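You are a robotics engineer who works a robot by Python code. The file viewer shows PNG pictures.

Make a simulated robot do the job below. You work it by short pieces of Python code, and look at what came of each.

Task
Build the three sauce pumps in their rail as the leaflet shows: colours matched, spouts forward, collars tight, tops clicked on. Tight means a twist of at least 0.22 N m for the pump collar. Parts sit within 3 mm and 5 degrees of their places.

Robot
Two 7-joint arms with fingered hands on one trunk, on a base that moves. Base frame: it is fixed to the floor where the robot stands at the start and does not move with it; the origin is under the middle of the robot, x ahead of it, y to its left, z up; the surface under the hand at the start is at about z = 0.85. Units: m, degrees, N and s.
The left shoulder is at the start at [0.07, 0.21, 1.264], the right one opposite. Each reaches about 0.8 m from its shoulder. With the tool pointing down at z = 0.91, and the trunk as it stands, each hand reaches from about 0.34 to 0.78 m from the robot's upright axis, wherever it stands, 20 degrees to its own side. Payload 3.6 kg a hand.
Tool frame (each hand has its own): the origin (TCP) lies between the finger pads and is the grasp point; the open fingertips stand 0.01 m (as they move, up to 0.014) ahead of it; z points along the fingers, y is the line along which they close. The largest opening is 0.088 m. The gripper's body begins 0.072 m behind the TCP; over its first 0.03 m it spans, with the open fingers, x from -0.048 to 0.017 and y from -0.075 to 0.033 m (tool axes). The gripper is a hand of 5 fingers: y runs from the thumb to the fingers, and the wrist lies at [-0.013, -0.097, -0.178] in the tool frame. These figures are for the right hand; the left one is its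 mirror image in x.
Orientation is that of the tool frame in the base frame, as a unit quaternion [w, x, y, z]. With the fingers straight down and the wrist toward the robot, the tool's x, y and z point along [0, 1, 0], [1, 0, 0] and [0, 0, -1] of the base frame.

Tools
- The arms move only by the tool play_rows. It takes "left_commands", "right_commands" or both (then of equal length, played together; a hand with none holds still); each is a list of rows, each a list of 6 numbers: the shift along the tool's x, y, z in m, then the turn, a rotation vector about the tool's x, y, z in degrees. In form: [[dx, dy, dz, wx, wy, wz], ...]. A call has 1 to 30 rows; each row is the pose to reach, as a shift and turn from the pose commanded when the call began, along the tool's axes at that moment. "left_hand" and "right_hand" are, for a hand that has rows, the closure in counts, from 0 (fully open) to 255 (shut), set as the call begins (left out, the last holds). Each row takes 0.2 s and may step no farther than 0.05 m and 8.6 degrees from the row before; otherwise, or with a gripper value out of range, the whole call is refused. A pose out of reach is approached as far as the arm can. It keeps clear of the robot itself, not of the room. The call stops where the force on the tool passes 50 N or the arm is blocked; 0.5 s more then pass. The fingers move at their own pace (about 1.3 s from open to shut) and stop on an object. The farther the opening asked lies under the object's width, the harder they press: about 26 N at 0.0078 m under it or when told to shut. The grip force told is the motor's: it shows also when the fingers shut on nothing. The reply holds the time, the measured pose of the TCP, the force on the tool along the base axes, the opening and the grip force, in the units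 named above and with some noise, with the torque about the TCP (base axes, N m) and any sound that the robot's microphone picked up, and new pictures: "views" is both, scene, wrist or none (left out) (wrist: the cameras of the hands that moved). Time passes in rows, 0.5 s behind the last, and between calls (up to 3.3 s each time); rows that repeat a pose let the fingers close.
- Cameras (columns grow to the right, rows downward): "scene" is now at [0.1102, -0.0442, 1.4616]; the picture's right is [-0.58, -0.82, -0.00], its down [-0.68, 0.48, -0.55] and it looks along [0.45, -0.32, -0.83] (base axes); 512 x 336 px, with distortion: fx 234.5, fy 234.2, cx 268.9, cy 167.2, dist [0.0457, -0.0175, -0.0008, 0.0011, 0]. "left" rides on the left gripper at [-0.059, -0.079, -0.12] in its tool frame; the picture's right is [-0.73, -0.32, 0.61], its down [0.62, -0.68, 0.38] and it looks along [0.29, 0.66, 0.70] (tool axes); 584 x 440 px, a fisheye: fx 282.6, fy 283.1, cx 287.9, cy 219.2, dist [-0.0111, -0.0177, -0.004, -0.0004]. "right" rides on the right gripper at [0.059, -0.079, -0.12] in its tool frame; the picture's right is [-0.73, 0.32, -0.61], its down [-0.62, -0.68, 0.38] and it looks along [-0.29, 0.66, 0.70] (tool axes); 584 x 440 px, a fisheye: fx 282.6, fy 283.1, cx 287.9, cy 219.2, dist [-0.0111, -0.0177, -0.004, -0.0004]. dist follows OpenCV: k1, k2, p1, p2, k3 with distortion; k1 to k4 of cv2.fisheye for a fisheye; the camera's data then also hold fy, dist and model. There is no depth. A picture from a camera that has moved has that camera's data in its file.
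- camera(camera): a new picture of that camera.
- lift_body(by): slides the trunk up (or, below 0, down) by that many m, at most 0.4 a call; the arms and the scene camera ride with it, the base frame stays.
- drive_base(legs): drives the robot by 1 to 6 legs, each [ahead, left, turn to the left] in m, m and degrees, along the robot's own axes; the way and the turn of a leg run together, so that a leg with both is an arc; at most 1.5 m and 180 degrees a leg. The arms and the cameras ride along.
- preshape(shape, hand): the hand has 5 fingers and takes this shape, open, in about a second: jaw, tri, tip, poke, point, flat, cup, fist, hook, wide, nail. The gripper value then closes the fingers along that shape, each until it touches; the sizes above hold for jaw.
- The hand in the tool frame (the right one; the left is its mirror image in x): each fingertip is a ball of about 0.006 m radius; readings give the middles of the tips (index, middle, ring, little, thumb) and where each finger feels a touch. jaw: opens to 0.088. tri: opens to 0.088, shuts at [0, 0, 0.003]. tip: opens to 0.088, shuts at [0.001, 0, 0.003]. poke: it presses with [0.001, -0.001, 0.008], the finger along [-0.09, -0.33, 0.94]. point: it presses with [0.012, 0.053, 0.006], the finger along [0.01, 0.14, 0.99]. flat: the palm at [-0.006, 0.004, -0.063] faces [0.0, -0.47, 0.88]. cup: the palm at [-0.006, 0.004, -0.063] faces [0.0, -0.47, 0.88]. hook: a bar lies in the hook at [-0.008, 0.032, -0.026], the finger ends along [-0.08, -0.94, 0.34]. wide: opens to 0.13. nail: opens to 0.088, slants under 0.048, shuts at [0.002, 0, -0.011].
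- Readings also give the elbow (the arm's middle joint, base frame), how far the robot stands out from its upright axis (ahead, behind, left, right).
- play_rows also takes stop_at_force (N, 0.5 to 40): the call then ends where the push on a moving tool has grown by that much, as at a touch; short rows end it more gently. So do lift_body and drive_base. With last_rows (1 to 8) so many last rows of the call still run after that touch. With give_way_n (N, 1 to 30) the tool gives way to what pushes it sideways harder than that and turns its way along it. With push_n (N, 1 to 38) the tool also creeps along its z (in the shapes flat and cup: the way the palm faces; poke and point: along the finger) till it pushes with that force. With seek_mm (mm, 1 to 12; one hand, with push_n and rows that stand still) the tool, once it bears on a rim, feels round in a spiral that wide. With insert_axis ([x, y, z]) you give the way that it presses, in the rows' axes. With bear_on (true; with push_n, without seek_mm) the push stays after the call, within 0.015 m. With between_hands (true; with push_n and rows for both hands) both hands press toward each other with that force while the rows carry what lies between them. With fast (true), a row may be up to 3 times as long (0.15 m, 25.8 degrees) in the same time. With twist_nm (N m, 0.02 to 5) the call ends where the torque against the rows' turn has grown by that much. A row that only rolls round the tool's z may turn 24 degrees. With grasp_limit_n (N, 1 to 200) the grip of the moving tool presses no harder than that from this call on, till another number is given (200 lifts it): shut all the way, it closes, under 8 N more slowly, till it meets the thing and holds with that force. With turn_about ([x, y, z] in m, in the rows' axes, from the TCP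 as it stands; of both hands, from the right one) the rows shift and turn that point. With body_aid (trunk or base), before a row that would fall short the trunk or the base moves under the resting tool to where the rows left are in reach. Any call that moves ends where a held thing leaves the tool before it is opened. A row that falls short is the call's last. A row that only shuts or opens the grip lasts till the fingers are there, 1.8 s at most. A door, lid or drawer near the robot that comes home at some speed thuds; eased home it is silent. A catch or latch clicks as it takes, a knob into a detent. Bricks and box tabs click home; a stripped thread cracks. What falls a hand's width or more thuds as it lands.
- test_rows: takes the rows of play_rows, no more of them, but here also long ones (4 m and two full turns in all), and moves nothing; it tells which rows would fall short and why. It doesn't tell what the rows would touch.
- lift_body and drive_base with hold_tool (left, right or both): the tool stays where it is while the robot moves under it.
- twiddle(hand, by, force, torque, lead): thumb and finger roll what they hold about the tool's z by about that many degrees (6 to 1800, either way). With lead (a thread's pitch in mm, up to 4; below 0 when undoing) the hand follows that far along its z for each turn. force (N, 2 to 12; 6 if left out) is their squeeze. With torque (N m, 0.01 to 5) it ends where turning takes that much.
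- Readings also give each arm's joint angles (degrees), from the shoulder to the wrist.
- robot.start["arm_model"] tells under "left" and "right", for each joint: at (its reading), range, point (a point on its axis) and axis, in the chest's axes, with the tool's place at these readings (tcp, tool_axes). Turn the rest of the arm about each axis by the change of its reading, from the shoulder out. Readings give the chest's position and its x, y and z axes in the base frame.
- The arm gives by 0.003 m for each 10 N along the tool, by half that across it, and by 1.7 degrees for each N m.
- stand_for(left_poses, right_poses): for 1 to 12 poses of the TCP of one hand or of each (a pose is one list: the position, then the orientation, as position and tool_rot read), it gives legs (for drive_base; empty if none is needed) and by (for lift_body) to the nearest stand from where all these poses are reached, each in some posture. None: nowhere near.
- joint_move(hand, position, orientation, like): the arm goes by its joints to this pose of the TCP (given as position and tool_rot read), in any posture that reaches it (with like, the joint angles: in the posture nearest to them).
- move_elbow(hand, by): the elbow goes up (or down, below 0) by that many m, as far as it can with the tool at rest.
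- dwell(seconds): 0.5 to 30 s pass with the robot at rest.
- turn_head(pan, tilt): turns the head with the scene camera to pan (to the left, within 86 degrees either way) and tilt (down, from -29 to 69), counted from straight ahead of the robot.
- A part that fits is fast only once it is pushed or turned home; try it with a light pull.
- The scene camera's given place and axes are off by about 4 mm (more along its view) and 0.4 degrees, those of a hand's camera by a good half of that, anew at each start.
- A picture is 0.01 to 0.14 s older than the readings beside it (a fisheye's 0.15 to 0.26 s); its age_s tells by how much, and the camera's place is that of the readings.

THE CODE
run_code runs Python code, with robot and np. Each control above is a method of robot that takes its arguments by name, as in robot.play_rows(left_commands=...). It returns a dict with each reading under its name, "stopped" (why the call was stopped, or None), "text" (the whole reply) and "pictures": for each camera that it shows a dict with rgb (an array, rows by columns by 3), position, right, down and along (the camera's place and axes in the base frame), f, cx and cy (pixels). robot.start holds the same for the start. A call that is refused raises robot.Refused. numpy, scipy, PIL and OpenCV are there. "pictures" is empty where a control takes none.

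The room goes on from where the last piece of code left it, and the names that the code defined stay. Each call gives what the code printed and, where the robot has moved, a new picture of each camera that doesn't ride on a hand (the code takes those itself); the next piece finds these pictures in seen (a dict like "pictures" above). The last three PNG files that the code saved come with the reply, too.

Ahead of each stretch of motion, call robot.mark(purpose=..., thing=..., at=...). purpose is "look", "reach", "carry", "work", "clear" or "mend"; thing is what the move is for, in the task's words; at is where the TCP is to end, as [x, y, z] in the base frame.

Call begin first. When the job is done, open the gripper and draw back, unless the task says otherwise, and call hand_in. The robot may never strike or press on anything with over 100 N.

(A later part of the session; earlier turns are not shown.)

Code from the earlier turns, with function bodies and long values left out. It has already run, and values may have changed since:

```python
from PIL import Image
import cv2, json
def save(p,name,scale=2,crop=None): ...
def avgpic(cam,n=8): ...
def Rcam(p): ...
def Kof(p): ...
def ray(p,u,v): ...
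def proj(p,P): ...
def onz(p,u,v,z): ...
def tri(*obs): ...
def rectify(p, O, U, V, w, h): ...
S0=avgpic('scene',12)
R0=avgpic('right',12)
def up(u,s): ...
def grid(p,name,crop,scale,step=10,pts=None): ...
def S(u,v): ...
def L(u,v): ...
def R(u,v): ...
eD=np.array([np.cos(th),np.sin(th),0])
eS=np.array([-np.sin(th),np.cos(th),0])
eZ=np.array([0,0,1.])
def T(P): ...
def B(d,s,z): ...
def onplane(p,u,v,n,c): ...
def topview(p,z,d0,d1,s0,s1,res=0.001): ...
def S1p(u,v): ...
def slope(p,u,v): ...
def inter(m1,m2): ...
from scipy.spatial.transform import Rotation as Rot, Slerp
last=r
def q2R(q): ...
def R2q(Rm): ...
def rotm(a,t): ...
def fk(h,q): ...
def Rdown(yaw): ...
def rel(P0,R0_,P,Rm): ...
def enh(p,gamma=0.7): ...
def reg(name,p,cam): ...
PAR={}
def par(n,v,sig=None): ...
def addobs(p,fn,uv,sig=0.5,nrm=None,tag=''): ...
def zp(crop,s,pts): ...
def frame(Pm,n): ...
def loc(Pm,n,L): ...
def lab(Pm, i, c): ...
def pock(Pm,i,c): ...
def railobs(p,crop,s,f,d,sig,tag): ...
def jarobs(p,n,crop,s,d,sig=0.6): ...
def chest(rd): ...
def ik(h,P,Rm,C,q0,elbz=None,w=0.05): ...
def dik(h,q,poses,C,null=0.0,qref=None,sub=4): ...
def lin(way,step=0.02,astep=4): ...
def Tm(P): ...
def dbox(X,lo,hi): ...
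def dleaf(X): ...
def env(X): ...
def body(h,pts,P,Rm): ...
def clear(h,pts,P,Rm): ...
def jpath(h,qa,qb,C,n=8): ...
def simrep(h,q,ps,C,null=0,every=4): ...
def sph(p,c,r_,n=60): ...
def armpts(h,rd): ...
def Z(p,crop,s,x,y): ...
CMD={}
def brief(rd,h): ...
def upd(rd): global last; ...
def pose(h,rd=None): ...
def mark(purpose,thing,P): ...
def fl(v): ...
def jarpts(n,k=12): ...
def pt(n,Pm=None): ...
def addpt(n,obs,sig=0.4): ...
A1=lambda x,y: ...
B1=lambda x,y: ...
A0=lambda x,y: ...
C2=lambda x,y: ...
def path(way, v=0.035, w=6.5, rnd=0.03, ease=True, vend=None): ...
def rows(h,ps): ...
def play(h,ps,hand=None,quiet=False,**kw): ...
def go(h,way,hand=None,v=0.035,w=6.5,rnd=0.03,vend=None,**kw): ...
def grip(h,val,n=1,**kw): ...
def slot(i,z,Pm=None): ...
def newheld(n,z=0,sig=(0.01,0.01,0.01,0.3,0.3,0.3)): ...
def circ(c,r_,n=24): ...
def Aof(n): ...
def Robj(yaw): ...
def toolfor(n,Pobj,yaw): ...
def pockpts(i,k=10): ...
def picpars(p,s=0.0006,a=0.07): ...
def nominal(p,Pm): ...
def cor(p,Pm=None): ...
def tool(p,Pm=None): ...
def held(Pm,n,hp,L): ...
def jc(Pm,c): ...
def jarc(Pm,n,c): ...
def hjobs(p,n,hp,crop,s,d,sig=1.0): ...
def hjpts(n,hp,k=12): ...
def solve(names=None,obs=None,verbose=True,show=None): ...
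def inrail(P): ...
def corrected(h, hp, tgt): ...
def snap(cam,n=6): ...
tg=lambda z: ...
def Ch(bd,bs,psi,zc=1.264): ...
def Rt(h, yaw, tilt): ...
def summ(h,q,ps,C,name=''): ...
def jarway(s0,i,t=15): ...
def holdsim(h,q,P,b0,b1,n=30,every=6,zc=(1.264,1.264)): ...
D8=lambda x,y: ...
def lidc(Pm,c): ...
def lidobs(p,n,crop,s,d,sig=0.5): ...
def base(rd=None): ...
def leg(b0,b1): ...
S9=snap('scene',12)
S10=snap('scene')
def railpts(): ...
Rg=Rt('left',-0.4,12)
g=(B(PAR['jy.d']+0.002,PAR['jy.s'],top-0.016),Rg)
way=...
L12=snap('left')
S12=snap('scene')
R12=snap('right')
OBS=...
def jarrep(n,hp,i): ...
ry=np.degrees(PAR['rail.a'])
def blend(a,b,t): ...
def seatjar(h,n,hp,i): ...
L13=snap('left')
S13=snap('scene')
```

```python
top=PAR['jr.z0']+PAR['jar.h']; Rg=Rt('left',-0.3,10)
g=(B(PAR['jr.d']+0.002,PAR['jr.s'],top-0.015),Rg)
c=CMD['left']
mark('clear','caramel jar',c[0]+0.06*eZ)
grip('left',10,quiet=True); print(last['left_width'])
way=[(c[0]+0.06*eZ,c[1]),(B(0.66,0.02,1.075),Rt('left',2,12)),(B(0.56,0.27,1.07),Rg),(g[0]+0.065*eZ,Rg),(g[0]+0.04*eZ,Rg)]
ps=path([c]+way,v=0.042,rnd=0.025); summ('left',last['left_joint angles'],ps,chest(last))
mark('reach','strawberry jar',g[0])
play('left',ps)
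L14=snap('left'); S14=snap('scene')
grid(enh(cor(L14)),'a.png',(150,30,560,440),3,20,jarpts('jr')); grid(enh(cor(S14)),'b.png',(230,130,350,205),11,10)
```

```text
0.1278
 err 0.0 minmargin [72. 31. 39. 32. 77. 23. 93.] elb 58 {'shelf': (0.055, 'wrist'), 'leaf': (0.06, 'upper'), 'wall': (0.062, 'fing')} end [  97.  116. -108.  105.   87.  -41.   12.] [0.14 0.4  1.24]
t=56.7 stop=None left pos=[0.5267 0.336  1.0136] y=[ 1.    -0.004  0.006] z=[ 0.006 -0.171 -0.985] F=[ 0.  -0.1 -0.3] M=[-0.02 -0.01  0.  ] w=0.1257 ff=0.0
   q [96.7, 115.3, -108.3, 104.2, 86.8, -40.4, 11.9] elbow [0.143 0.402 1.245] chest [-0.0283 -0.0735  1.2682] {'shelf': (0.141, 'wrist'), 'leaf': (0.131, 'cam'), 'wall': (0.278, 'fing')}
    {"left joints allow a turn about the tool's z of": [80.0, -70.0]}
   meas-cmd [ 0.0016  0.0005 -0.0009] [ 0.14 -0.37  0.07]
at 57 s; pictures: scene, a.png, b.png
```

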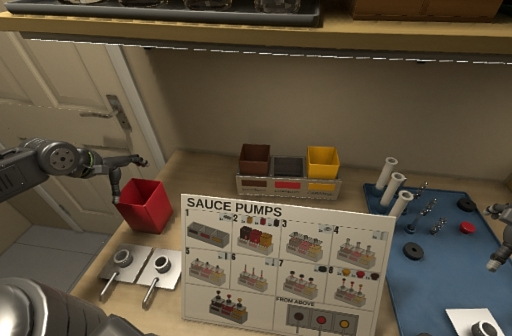

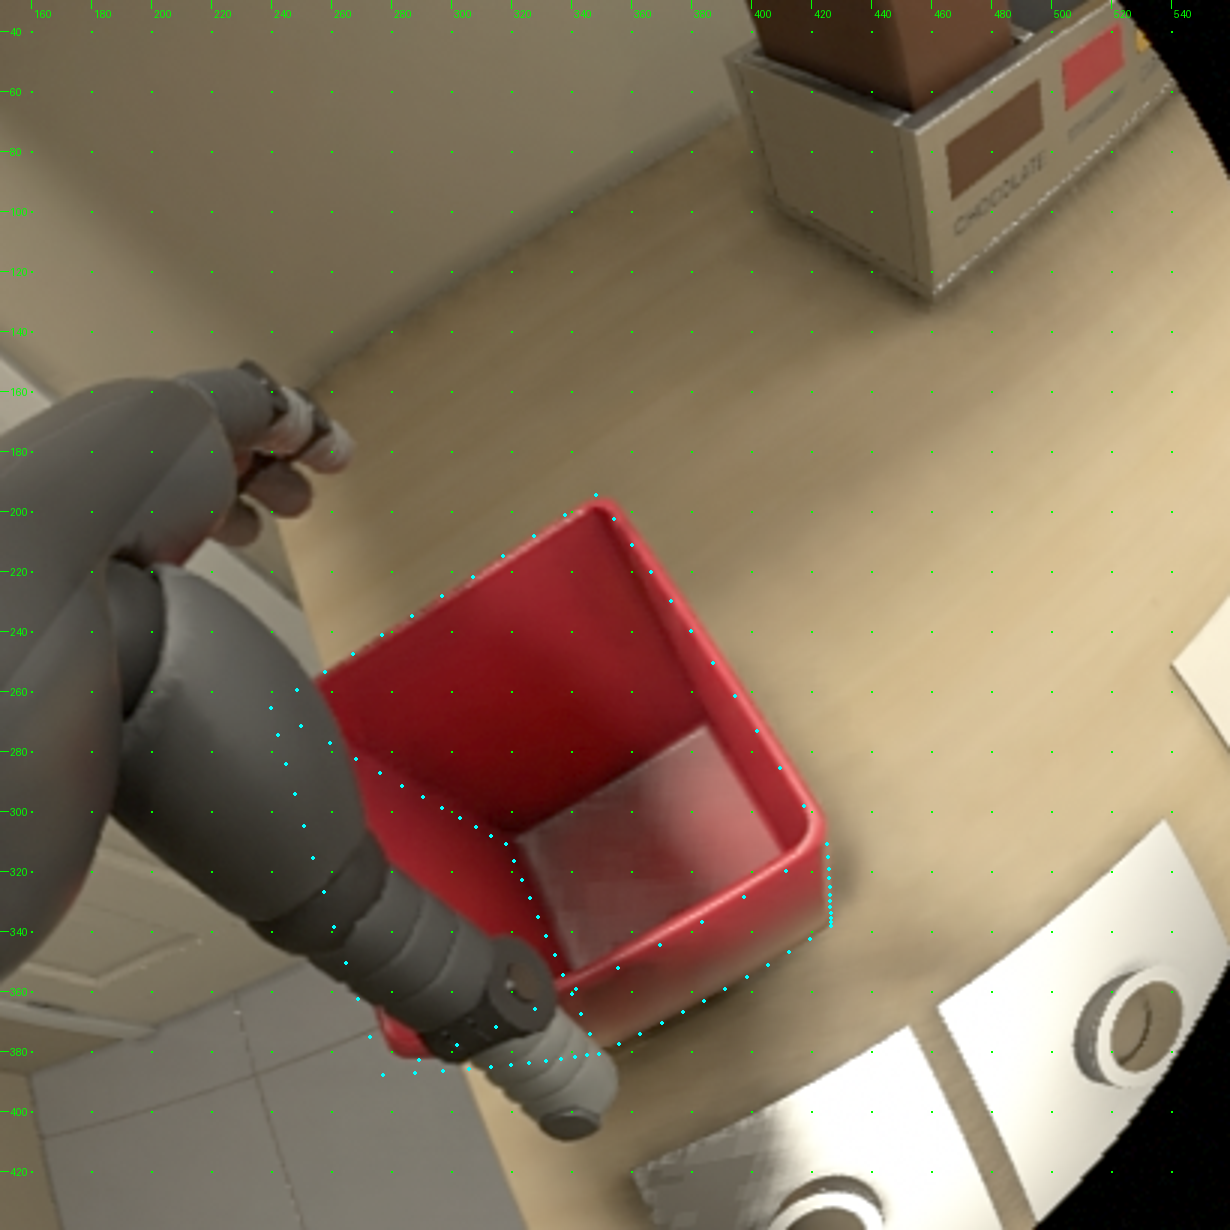

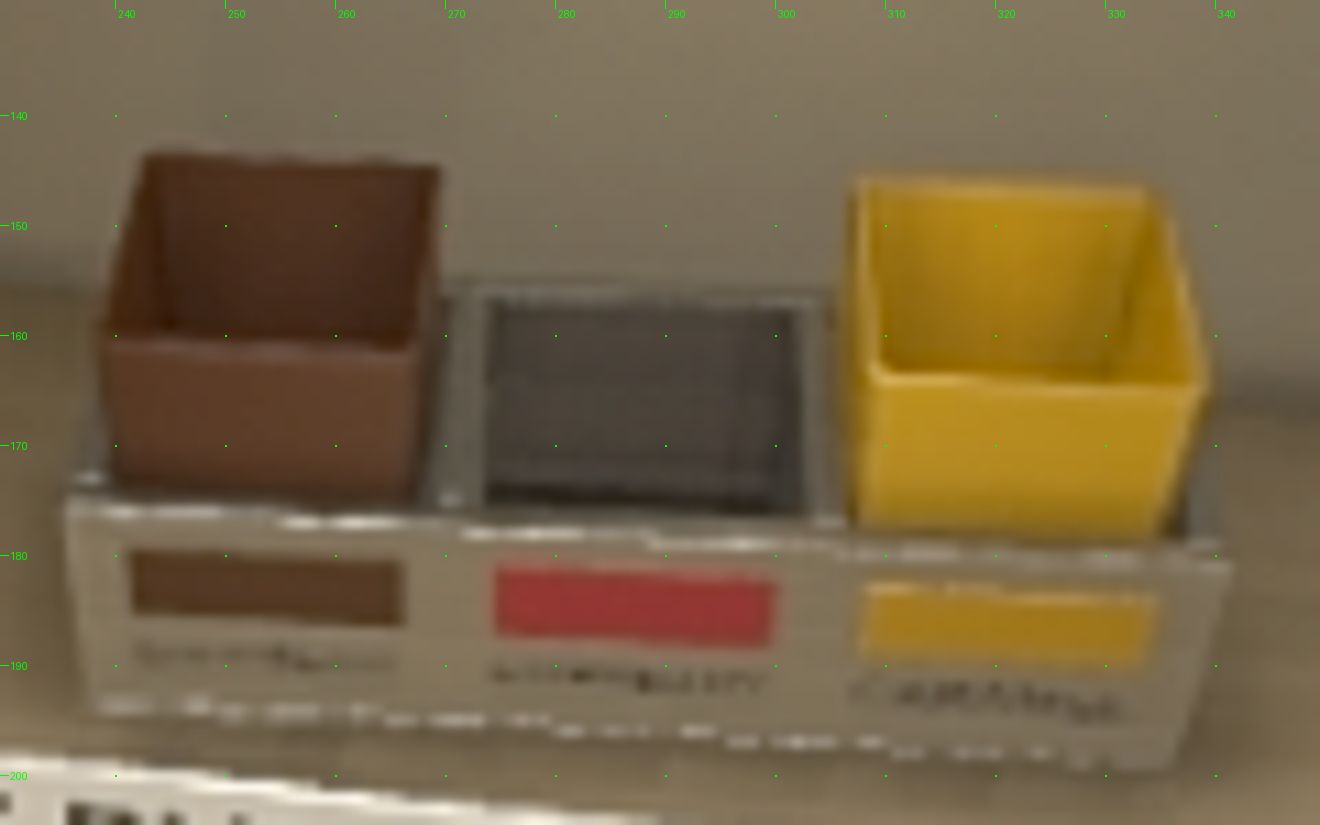

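```python
go('left',[g],v=0.02,quiet=True)
grip('left',255,n=5,grasp_limit_n=15); print(last['left_fingertips'])
if last['left_finger_force']>10 and last['left_width']<0.099:
    Rr_=Rt('left',ry,10)
    way=[(g[0]+0.05*eZ,Rg),(B(0.57,0.29,1.085),Rg),(B(0.592,0.12,1.10),Rt('left',1,10)),(B(0.60,-0.02,1.10),Rr_),(slot(1,1.10)-0.125*frame(PAR,'rail')[1],Rr_),(slot(1,1.10)-0.02*frame(PAR,'rail')[1],Rr_),(slot(1,1.088)+0.005*eD,Rr_)]
    ps=path([CMD['left']]+way,rnd=0.015); summ('left',last['left_joint angles'],ps,chest(last)); print(inrail([p for p,_ in ps[-7:]]))
    mark('carry','strawberry jar',slot(1,0.99))
    play('left',ps)
L15=snap('left'); S15=snap('scene'); R15=snap('right')
grid(enh(cor(L15)),'a.png',(150,130,490,430),4,20,pockpts(1)); grid(enh(cor(S15)),'b.png',(232,100,342,210),10,10,pockpts(1)); grid(enh(cor(R15)),'c.png',(0,0,140,150),7,10,pockpts(1))
```

```text
t=60.7 stop=None left pos=[0.5291 0.3376 0.9738] y=[ 1.    -0.003  0.013] z=[ 0.012 -0.176 -0.984] F=[0.  1.5 3.9] M=[-0.09 -0.18 -0.01] w=0.0913 ff=14.2
   q [95.6, 112.8, -115.3, 101.1, 87.3, -31.8, 10.9] elbow [0.153 0.403 1.247] chest [-0.0286 -0.0738  1.268 ] {'shelf': (0.177, 'wrist'), 'leaf': (0.129, 'cam'), 'wall': (0.276, 'fing')}
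    {'left_mean force': [0.23, 0.17, 2.49], 'left_touch': [[-0.0058, 0.0401, -0.0134], [0.0096, 0.0403, 0.0028], [0.023, 0.0398, 0.0014], None, [-0.0015, -0.0542, -0.0164]], 'right_mean force': [0.05, 0.02, 0.02], "left joints allow a turn about the tool's z of": [0.0, -80.0]}
   meas-cmd [ 0.0039  0.002  -0.0007] [-0.12 -0.75  0.11]
[[-0.005, 0.0505, 0.0004], [0.0102, 0.0433, 0.0038], [0.0234, 0.0444, 0.0012], [0.0355, 0.0484, -0.0172], [-0.0024, -0.0595, -0.0029]]
 err 0.0 minmargin [73. 32. 35. 26. 77.  7. 83.] elb 73 {'shelf': (0.028, 'wrist'), 'leaf': (0.085, 'thumb'), 'wall': (0.068, 'fing')} end [ 92.  41. -95.  73.  63. -61.  68.] [0.44 0.18 1.27]
[[-0.129   0.0493  1.1   ]
 [-0.1262  0.0151  1.1   ]
 [-0.1056  0.      1.1   ]
 [-0.0711  0.      1.1   ]
 [-0.0367 -0.      1.1   ]
 [-0.0097 -0.0002  1.095 ]
 [ 0.005  -0.0004  1.088 ]]
t=65.9 stop=None left pos=[ 0.7385 -0.068   1.0873] y=[0.998 0.067 0.005] z=[ 0.016 -0.178 -0.984] F=[-0.5  0.1 -1.3] M=[0.01 0.   0.  ] w=0.0881 ff=15.0
   q [91.8, 42.7, -94.2, 74.8, 62.8, -60.4, 68.0] elbow [0.433 0.18  1.271] chest [-0.0277 -0.0757  1.2659] {'shelf': (0.046, 'fore'), 'leaf': (0.101, 'fore'), 'wall': (0.068, 'fing')}
    {'left_touch': [[-0.0052, 0.0412, -0.0115], [0.0088, 0.0399, 0.0036], [0.0229, 0.0402, 0.0006], None, [-0.0026, -0.053, -0.0152]], "left joints allow a turn about the tool's z of": [80.0, -60.0]}
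   meas-cmd [ 0.     -0.0006 -0.0007] [-0.3  -0.29 -0.33]
at 66 s; pictures: scene, a.png, b.png, c.png
```

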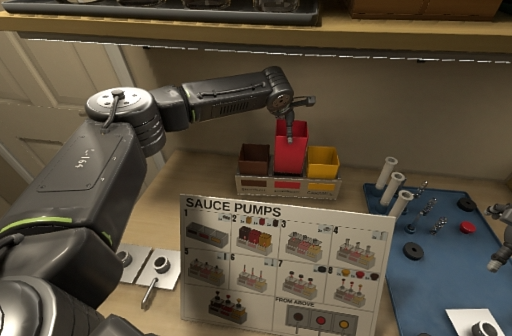

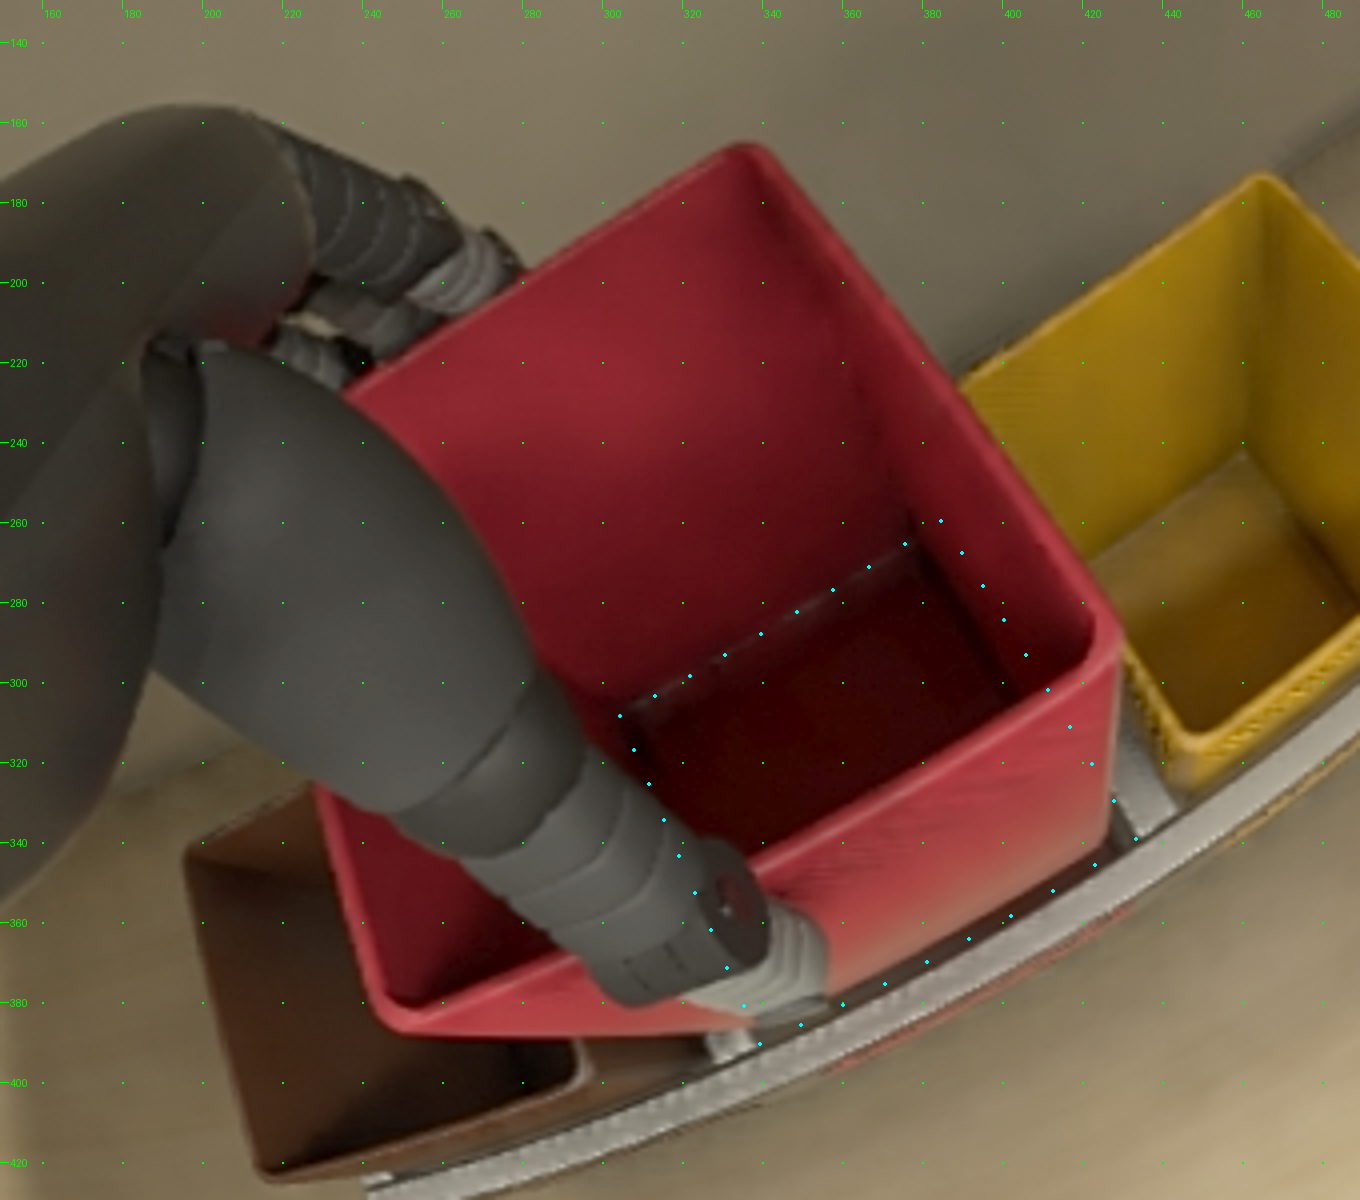

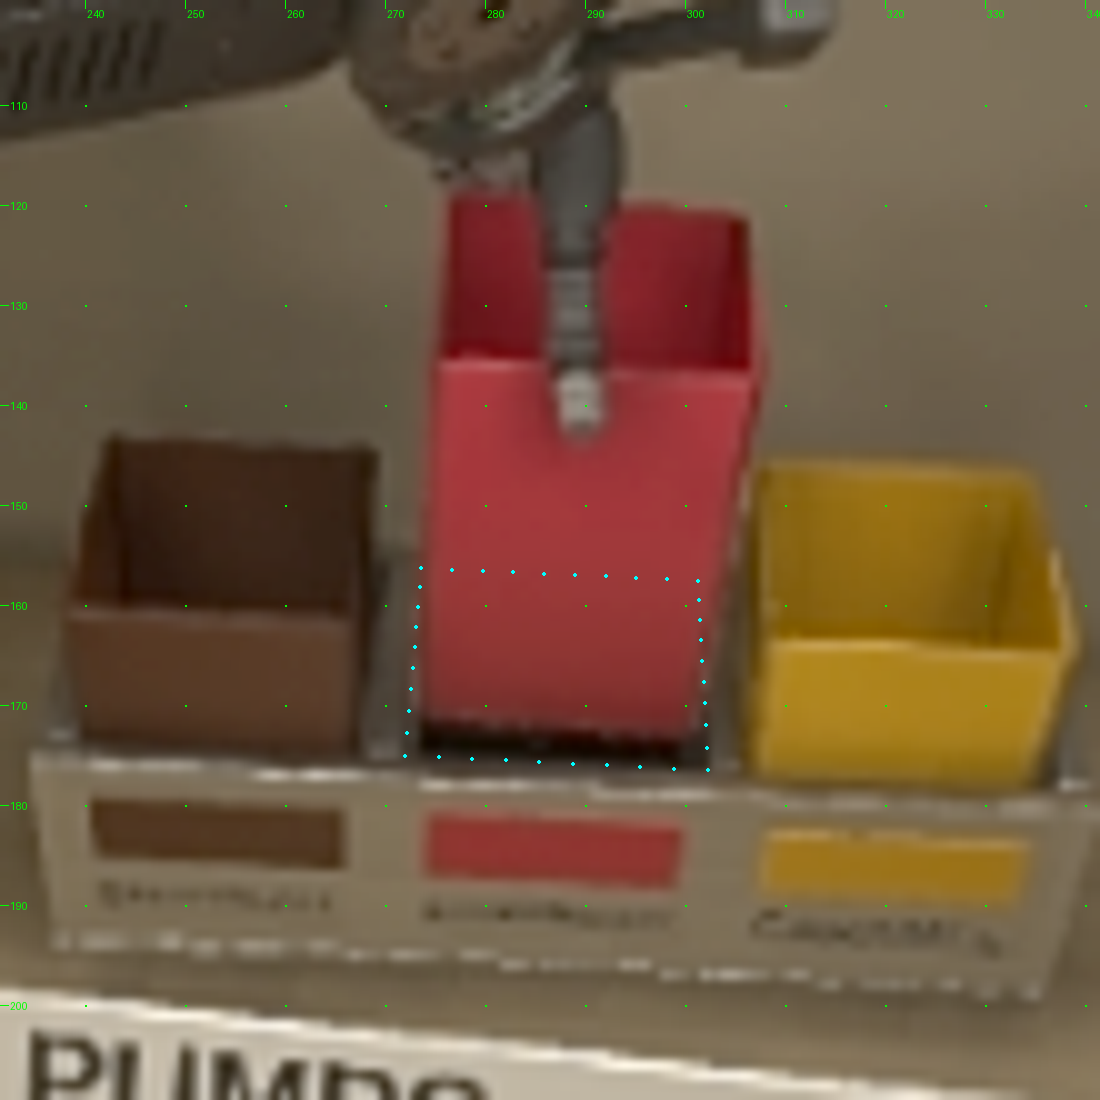

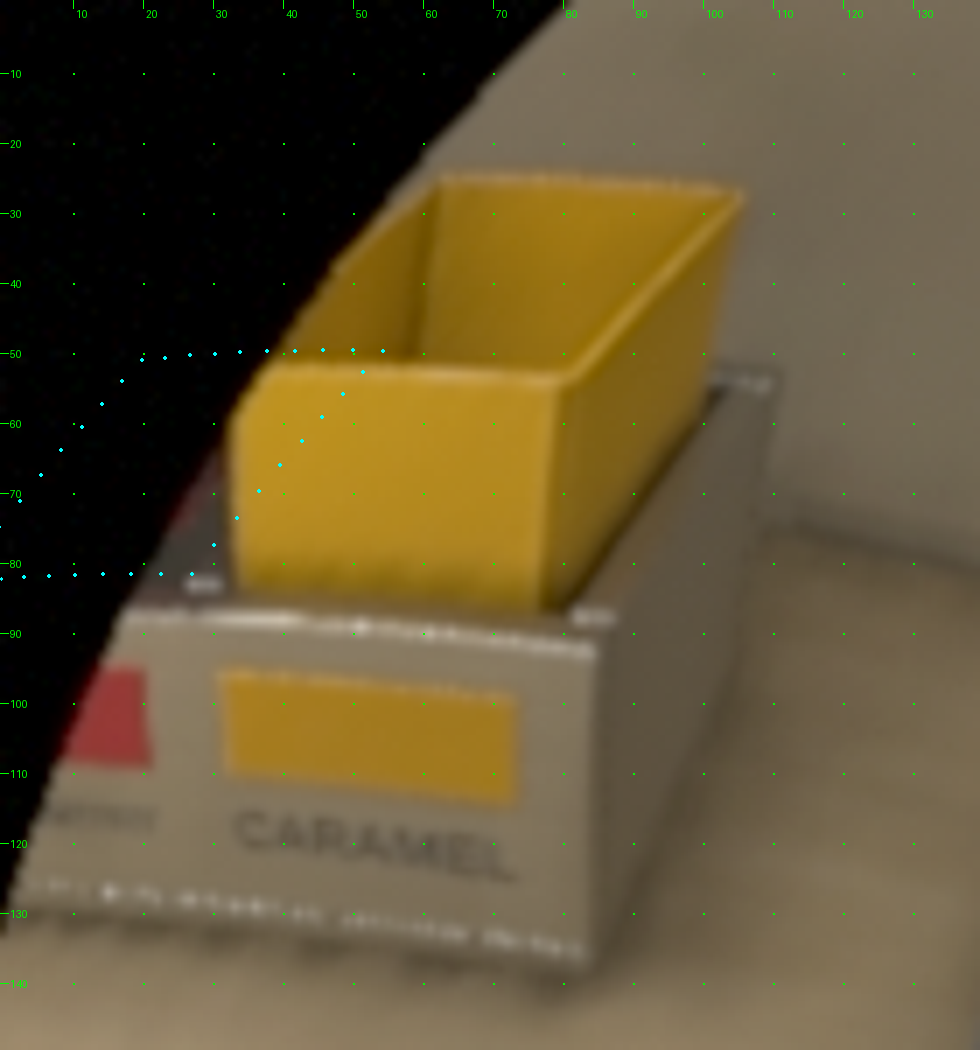

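```python
nm=newheld('hr',-0.012)
ob=[hjobs(L15,'hr',L15,(150,130),4,dict(tBR=(755,128),tFR=(1135,640),tFL=(388,1035),bFR=(1107,843)),1.0),
    hjobs(S15,'hr',L15,(232,100),10,dict(tBL=(450,188),tBR=(750,213),tFR=(765,378),tFL=(434,358),bFL=(419,718),bFR=(700,738)),0.5)]
OBS+=ob
railobs(L15,(150,130),4,pock,{'1FR':(1143,838),'1FL':(755,1047),'2FL':(1180,812),'0FR':(718,1063),'0FL':(392,1178)},0.8,'pock')
railobs(S15,(232,100),10,lab,{'0TL':(90,797),'0TR':(347,812),'0BR':(345,870),'0BL':(95,857),'1TL':(426,813),'1TR':(686,828),'1BR':(678,889),'1BL':(424,875),'2TL':(764,830),'2TR':(1032,845),'2BR':(1021,906),'2BL':(758,892)},0.35,'lab')
solve(show=['rail','hr','stB']); jarrep('hr',L15,1)
bt=inrail(held(PAR,'hr',L15,[0,0,-PAR['jar.h']]))[0]
assert abs(bt[0])<0.008 and abs(bt[1])<0.008
seatjar('left','hr',L15,1)
L16=snap('left'); S16=snap('scene'); jarrep('hr',L16,1)
grid(enh(cor(L16)),'a.png',(130,100,530,430),3.4,20,hjpts('hr',L16)); grid(enh(cor(S16)),'b.png',(230,110,370,210),9,10)
```

```text
R_6:lab=0.72 R0:l2=1.03 R_1:l2=0.87
rail.d=0.7335(0.9); rail.s=-0.0674(0.8); rail.a=0.0724(1.5); rail.p=0.1101(0.2); rail.w=0.0491(0.2); rail.b=0.0478(0.2); rail.h=0.9466(1.3); rail.lw=0.0420(0.1); rail.l1=0.9335(1.3); rail.l0=0.9041(1.3); rail.lf=0.0604(0.4); stB.x=-0.0000(1.1); stB.y=-0.0013(1.5); stB.a=0.0020(2.4); hr.x=-0.0055(1.0); hr.y=-0.0052(1.1); hr.z=-0.0098(1.3); hr.wx=0.0292(6.5); hr.wy=0.2187(6.0); hr.wz=-0.0112(5.5)
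top [[ 0.0017 -0.0043  1.0983]] bottom [[-0.0016  0.001   0.9593]] yaw 0.3186954636879184
None [0.2, -0.4, -0.7]
t=69.4 stop=stopped in row 5 (left hand): the force on the tool changed by as much as was asked; the commanded pose now lies on the row's line, as far along as the tool got left pos=[ 0.7391 -0.0626  0.9896] y=[0.997 0.07  0.026] z=[ 0.04  -0.209 -0.977] F=[-0.5  0.6  0.7] M=[-0.02  0.08 -0.02] w=0.0881 ff=15.3
   q [82.0, 42.6, -96.6, 72.9, 54.5, -49.0, 75.1] elbow [0.431 0.187 1.23 ] chest [-0.0282 -0.0757  1.2661] {'shelf': (0.104, 'fore'), 'leaf': (0.051, 'fore'), 'wall': (0.068, 'fing')}
    {'left_touch': [[-0.0067, 0.0404, -0.0124], [0.0091, 0.0401, 0.0039], [0.0227, 0.0395, 0.0007], None, [-0.0019, -0.0533, -0.0149]], "left joints allow a turn about the tool's z of": [30.0, -70.0], 'stopped in row 5 (left hand)': "the force on the tool changed by as much as was asked; the commanded pose now lies on the row's line, as far along as the tool got"}
   meas-cmd [0. 0. 0.] [0. 0. 0.]
top [[0.0018 0.0004 1.0006]] bottom [[0.0007 0.0012 0.8615]] yaw 0.25361834450986437
at 69 s; pictures: scene, a.png, b.png
```

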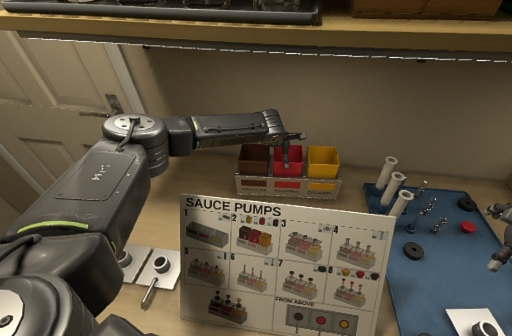

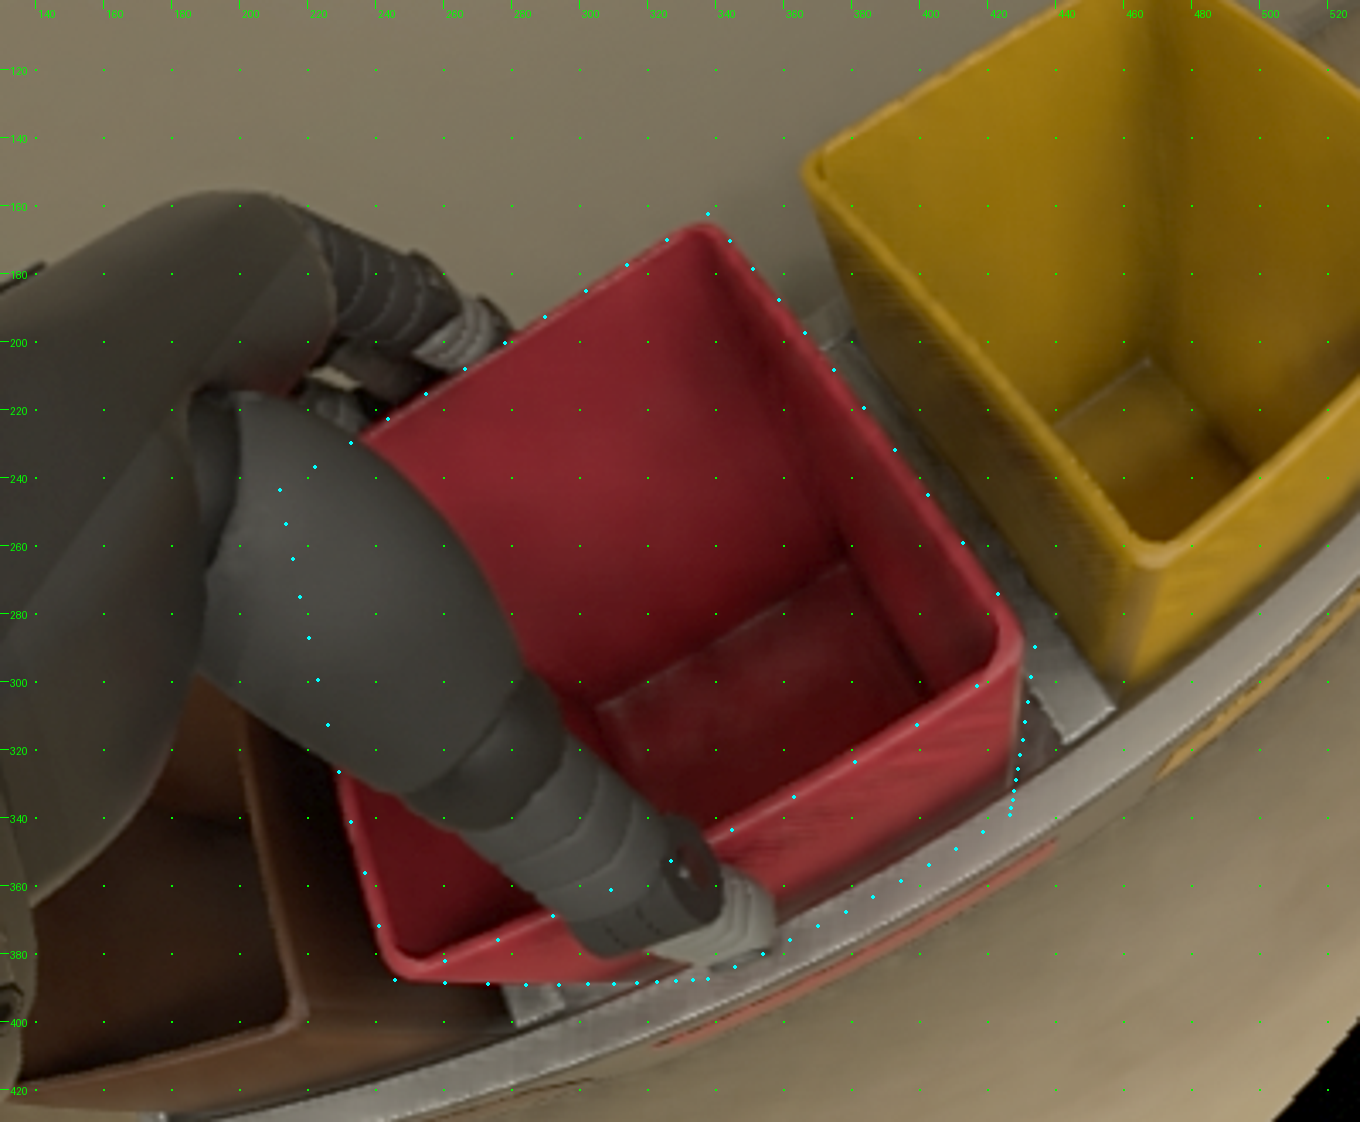

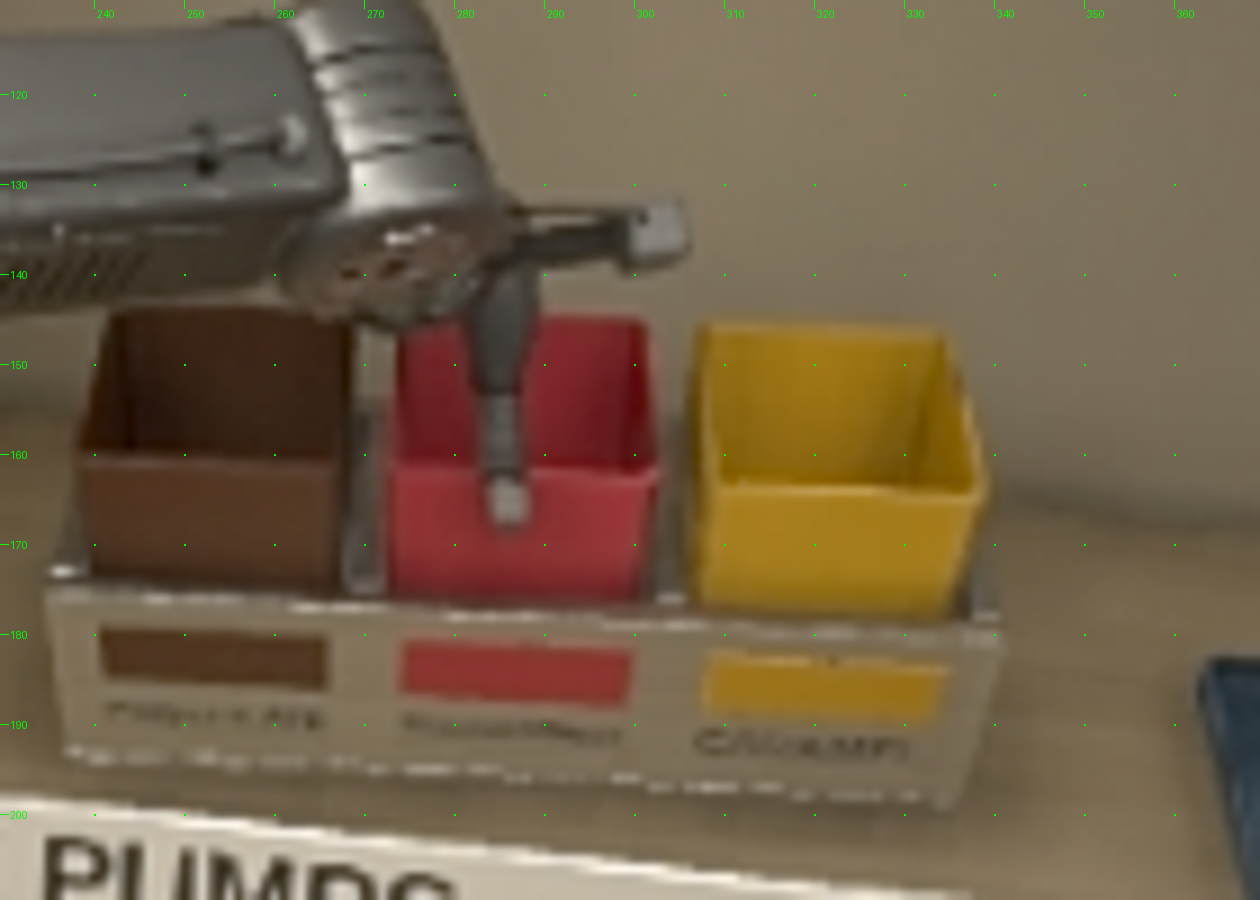

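```python
from scipy.ndimage import map_coordinates
def edges(p,X,Tn,w=3.0,pol=0,thr=4,Pm=None):
    # measure image edges near projected points X with 3D tangents Tn; pol: +1 brighter along normal, -1 darker, 0 any colour step
    cp=cor(p,Pm); uv=proj(cp,X); t=proj(cp,X+1e-4*Tn)-uv; t/=np.linalg.norm(t,axis=1)[:,None]; n=np.stack([t[:,1],-t[:,0]],1)
    img=p.setdefault('_f',cv2.GaussianBlur(p['rgb'].astype(np.float32),(0,0),0.5)); ss=np.arange(-w-0.5,w+0.51,0.25)
    prof=0
    for k in (-0.7,0,0.7):
        Q=uv[:,None,:]+ss[None,:,None]*n[:,None,:]+k*t[:,None,:]
        prof=prof+np.stack([map_coordinates(img[...,c],[Q[...,1],Q[...,0]],order=1,mode='nearest') for c in range(3)],-1)/3
    g=prof[:,4:]-prof[:,:-4]; s2=ss[2:-2]
    m=np.linalg.norm(g,axis=2)/np.sqrt(3) if pol==0 else pol*g.mean(2)
    i=m.argmax(1); ok=(i>0)&(i<len(s2)-1)&(m.max(1)>thr); off=np.zeros(len(X))
    for k in np.where(ok)[0]:
        lo,hi=max(i[k]-3,0),min(i[k]+4,len(s2)); ww=np.clip(m[k,lo:hi]-0.6*m[k,i[k]],0,None); off[k]=(ww@s2[lo:hi])/ww.sum()
    H,W=img.shape[:2]; ok&=(uv[:,0]>2)&(uv[:,0]<W-3)&(uv[:,1]>2)&(uv[:,1]<H-3)
    return ok,uv+off[:,None]*n,n
def curveobs(p,fn,tag,w=3.0,pol=0,thr=4,sig=0.5,mask=None):
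    # fn(Pm)->(X,Tangent)
    X,Tn=fn(PAR); ok,uv,n=edges(p,X,Tn,w,pol,thr)
    if mask is not None: ok&=mask(uv)
    idx=np.where(ok)[0]
    return (p,lambda Pm,idx=idx: fn(Pm)[0][idx],uv[idx],n[idx],sig*max(1,np.sqrt(len(idx)/12)),tag)
def circfn(cfn,rfn,a0=0,a1=360,n=36,ax=None):
    t=np.radians(np.linspace(a0,a1,n,endpoint=(a1-a0)<360))[:,None]
    def f(Pm):
        u,v=(eD,eS) if ax is None else ax(Pm)
        return cfn(Pm)+rfn(Pm)*(np.cos(t)*u+np.sin(t)*v), -np.sin(t)*u+np.cos(t)*v
    return f
def showobs(p,obs,name,crop,scale,extra=None,gam=0.7):
    from PIL import ImageDraw
    pts=[o[1](PAR) for o in obs if o[0] is p]+([extra] if extra is not None else [])
    grid(enh(cor(p),gam),name,crop,scale,10 if scale>=6 else 20,np.vstack(pts) if pts else None)
    im=Image.open(name).convert('RGB'); d=ImageDraw.Draw(im)
    for o in obs:
        if o[0] is p:
            for u,v in o[2]:
                x=(u-crop[0]+.5)*scale; y=(v-crop[1]+.5)*scale; d.ellipse([x-1.2,y-1.2,x+1.2,y+1.2],fill=(255,0,255))
    im.save(name)
def neck(n,Pm=None): Pm=Pm or PAR; return B(Pm[n+'.d'],Pm[n+'.s'],Pm[n+'.z']+Pm['lid.n'])
PP=np.vstack([circ(neck(n),r_,30) for n in ['l0','l1','l2'] for r_ in (0.0115,0.016)]+[circ(neck(n)-PAR['lid.n']*eZ,0.016,30) for n in ['l0','l1','l2']])
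grid(enh(cor(L14),0.9),'a.png',(470,310,570,410),11,10,PP); grid(enh(cor(S9),0.8),'b.png',(218,250,285,305),16,10,PP); grid(enh(cor(R0),0.9),'c.png',(50,305,170,425),9,10,PP)
cS9,cR0,cS0,cS10=cor(S9),cor(R0),cor(S0),cor(S10)
for q,a in [((325,617),(186,774)),((402,638),(137,826))]:
    X,e=tri(Z(cS9,(180,130),4.2,*q),Z(cR0,(0,0),2,*a)); o,f,l=frame(PAR,'l2'); print((X-o)@f,(X-o)@l,X[2]-PAR['l2.z'],e)
```

```text
-0.0333717620557037 0.0003395827499614792 0.010926310694641672 [0.9, 0.9]
-0.08680129133657483 0.0006970757894631048 0.014038572786615466 [0.2, 0.2]
at 69 s; pictures: a.png, b.png, c.png
```

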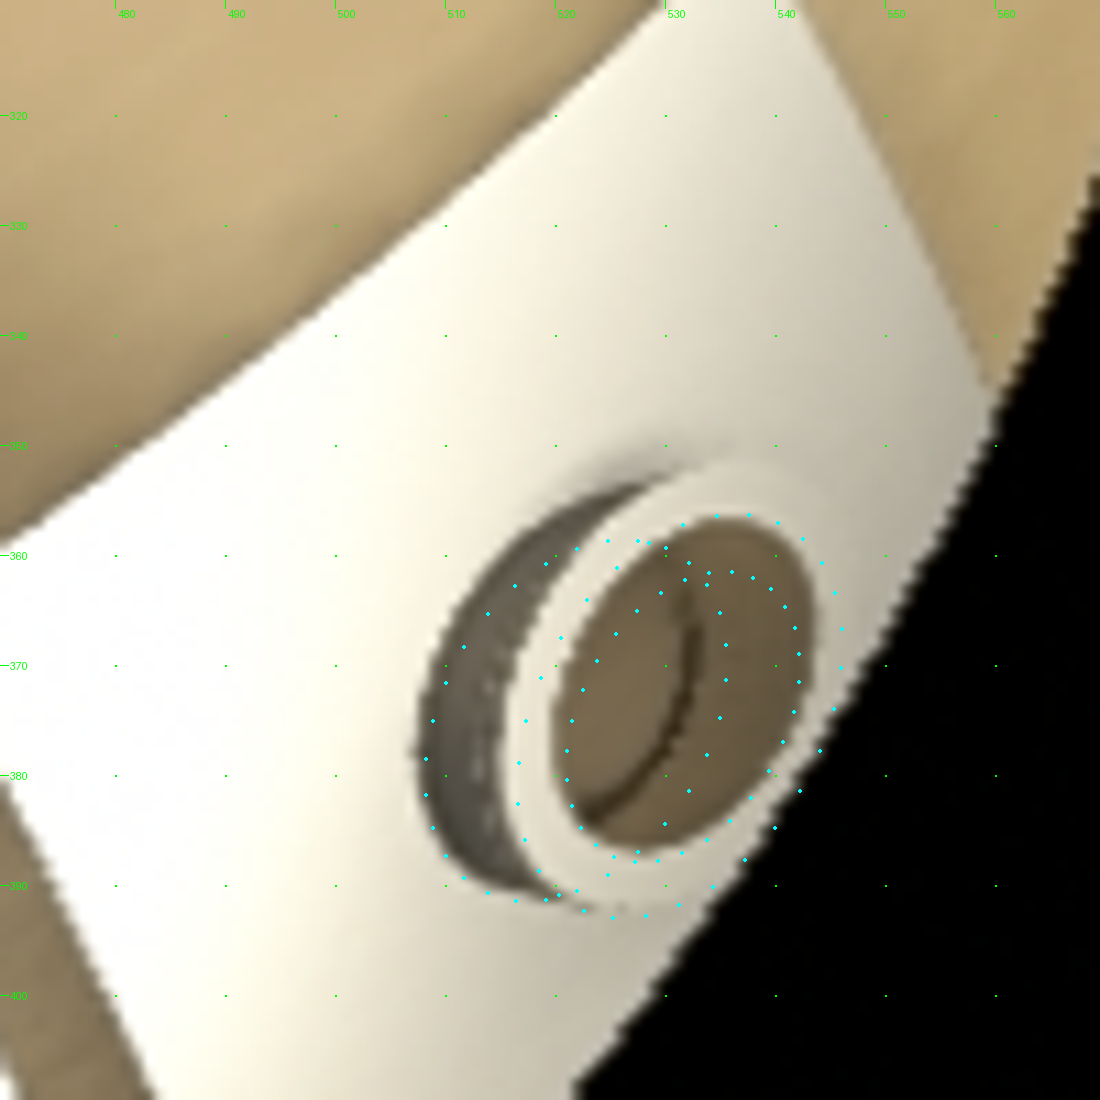

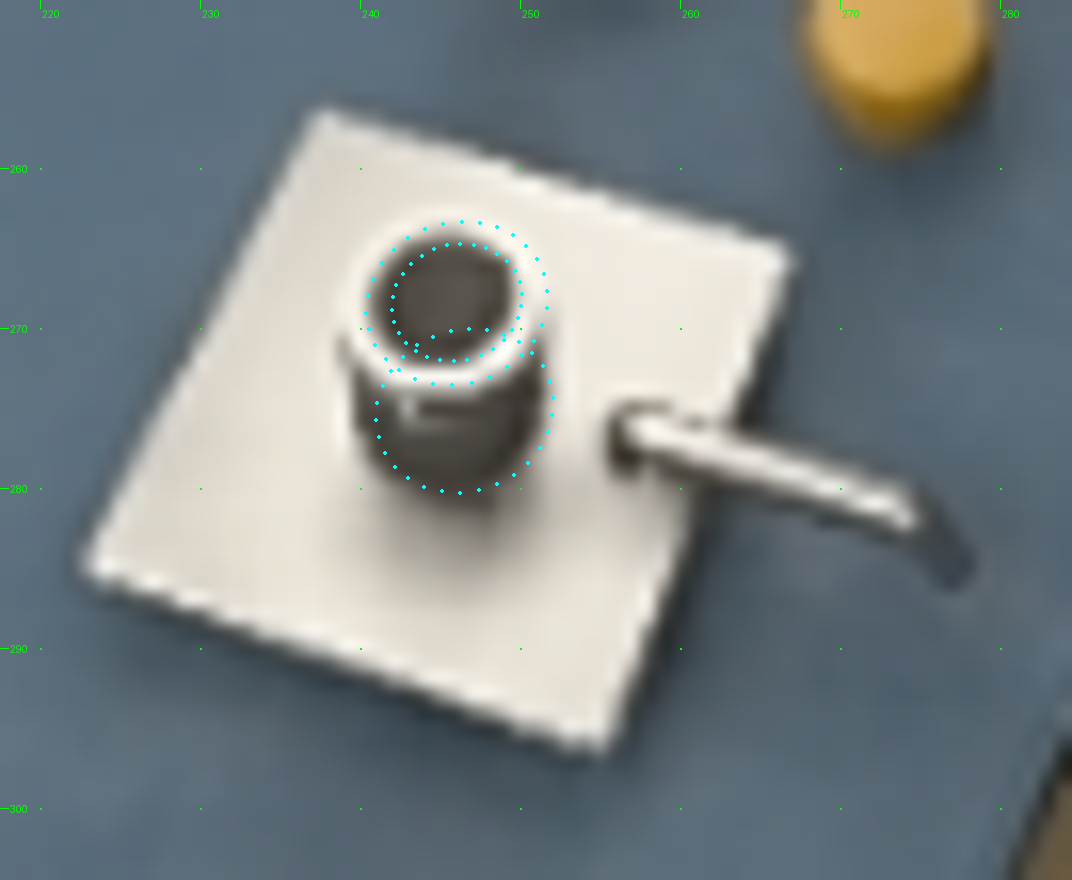

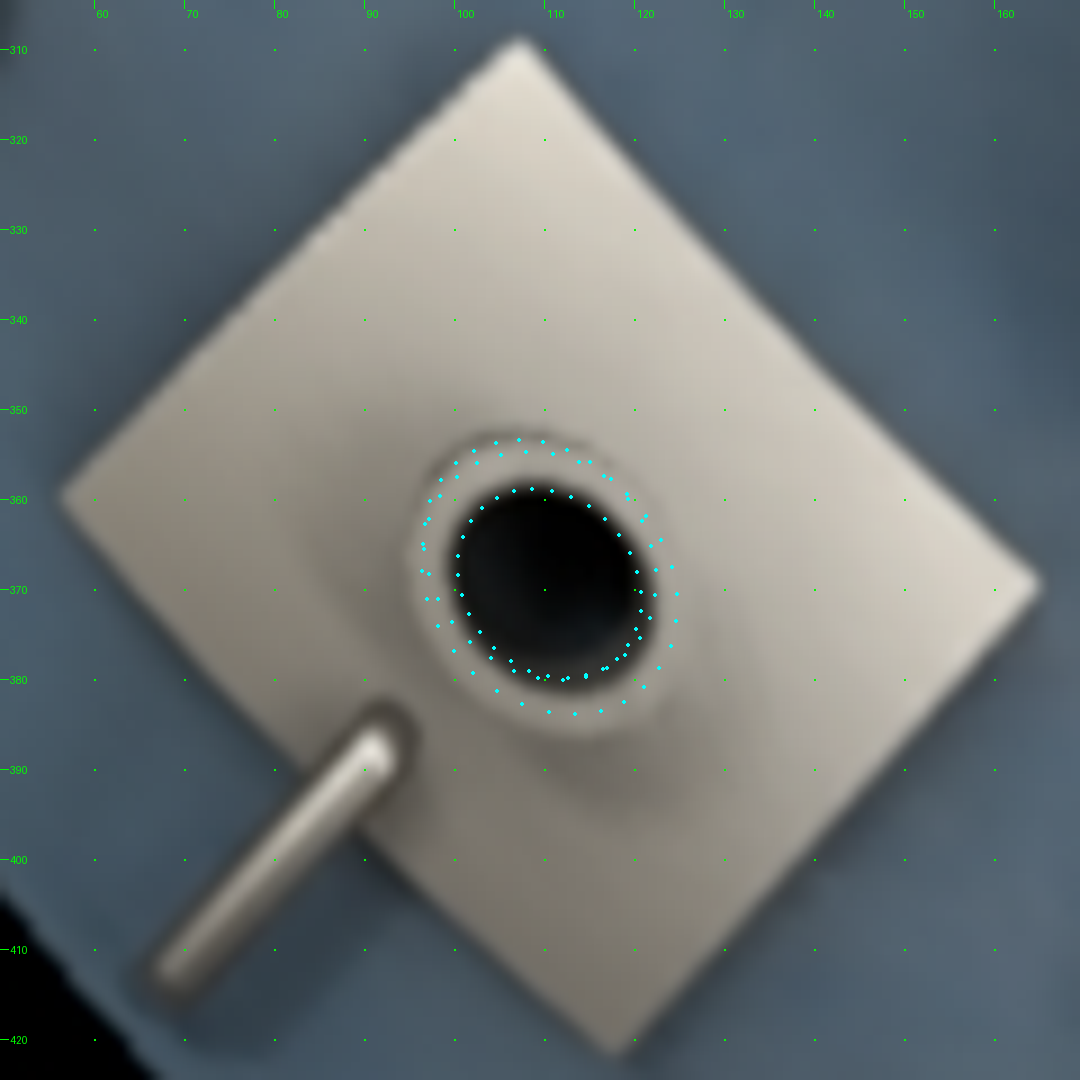

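```python
LY=-40
def lidgrasp(n,dz=0,yaw=LY): return (B(PAR[n+'.d'],PAR[n+'.s'],PAR[n+'.z']+0.021+dz),Rdown(np.degrees(PAR[n+'.a'])+yaw))
def lidway(n,i):
    g=lidgrasp(n); return [lidgrasp(n,0.06),(B(0.55,0.235,1.03),Rdown(LY)),(B(0.66,0.17,1.075),Rdown(ry+LY)),(slot(i,1.07)+0.03*eS,Rdown(ry+LY)),(slot(i,1.043),Rdown(ry+LY))]
c=CMD['left']
way=[(c[0]+0.06*eZ,c[1]),(B(0.68,0.06,1.07),Rt('left',0,10)),(B(0.57,0.245,1.05),Rt('left',-20,4)),(B(0.42,0.25,0.99),Rdown(LY)),lidgrasp('l1',0.07)]
ps=path([c]+way,v=0.042,rnd=0.025); C=chest(last)
q=summ('left',last['left_joint angles'],ps,C,'to l1')
q=summ('left',q,path([lidgrasp('l1',0.07),lidgrasp('l1')]+lidway('l1',1)+[(slot(1,1.025),Rdown(ry+LY))]),C,'l1 in')
q=summ('left',q,path([(slot(1,1.025),Rdown(ry+LY)),(slot(1,1.08),Rdown(ry+LY)),(B(0.6,0.25,1.05),Rdown(LY)),lidgrasp('l0',0.07),lidgrasp('l0')]),C,'to l0')
q=summ('left',q,path([lidgrasp('l0')]+lidway('l0',0)+[(slot(0,1.025),Rdown(ry+LY))]),C,'l0 in')
```

```text
to l1 err 0.0 minmargin [79. 20. 29. 14. 69. 25. 98.] elb 74 {'shelf': (0.06, 'wrist'), 'leaf': (0.054, 'hand'), 'wall': (0.068, 'fing')} end [  85.  127. -118.  130.   86.  -28.  -24.] [0.08 0.4  1.27]
l1 in err 0.0 minmargin [ 75.  22.  16.  15.  65.  31. 148.] elb 66 {'shelf': (0.048, 'fore'), 'leaf': (0.056, 'hand'), 'wall': (0.07, 'fing')} end [  89.   42. -101.   66.   86.  -43.   13.] [0.44 0.18 1.26]
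to l0 err 0.0 minmargin [ 69.  16.  15.  33.  50.  32. 106.] elb 67 {'shelf': (0.041, 'fore'), 'leaf': (0.089, 'cam'), 'wall': (0.07, 'fing')} end [ 101.  128. -132.  104.  114.  -36.  -66.] [0.07 0.39 1.21]
l0 in err 0.0 minmargin [ 72.  17.  19.  32.  51.  30. 107.] elb 73 {'shelf': (0.052, 'wrist'), 'leaf': (0.077, 'cam'), 'wall': (0.078, 'fing')} end [ 87.  57. -97.  73.  91. -44.   0.] [0.4  0.25 1.25]
at 69 s; pictures: none, as the robot has not moved
```

```python
mark('clear','strawberry jar',c[0]+0.06*eZ)
grip('left',10,quiet=True); print(last['left_width'])
mark('reach','lid',lidgrasp('l1')[0])
play('left',ps)
upd(robot.preshape(shape='tri',hand='left')); print(last['left_fingertips'],last['left_width'])
L17=snap('left'); S17=snap('scene')
def lidpts(n,k=8):
    cs=['FL','FR','BR','BL','FL']; return np.vstack([loc(PAR,n,np.linspace(lidc(PAR,a),lidc(PAR,b),k)+[0,0,PAR[n+'.z']]) for a,b in zip(cs[:-1],cs[1:])]+[circ(neck(n),0.0128),circ(neck(n),0.018)])
grid(enh(cor(L17),0.9),'a.png',(150,100,584,440),3.2,20,np.vstack([lidpts('l0'),lidpts('l1')])); grid(enh(cor(S17)),'b.png',(230,130,350,205),11,10)
```

```text
0.1281
t=75.1 stop=None left pos=[0.3842 0.2312 0.949 ] y=[ 0.757 -0.653  0.004] z=[ 0.002 -0.003 -1.   ] F=[-1.1 -0.2  0.5] M=[-0.02  0.01  0.02] w=0.1257 ff=0.0
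   q [84.4, 126.5, -117.8, 129.6, 88.4, -28.1, -26.7] elbow [0.08  0.395 1.267] chest [-0.0281 -0.0738  1.2642] {'shelf': (0.254, 'wrist'), 'leaf': (0.056, 'hand'), 'wall': (0.421, 'fing')}
    {"left joints allow a turn about the tool's z of": [100.0, 0.0]}
   meas-cmd [-0.0004  0.0021 -0.0018] [-0.18 -0.14 -0.27]
[[-0.007, 0.0512, 0.0018], [0.0075, 0.0509, 0.003], [0.0208, -0.0049, -0.0412], [0.0311, -0.0069, -0.0471], [-0.0012, -0.051, 0.001]] 0.0832
at 76 s; pictures: scene, a.png, b.png
```

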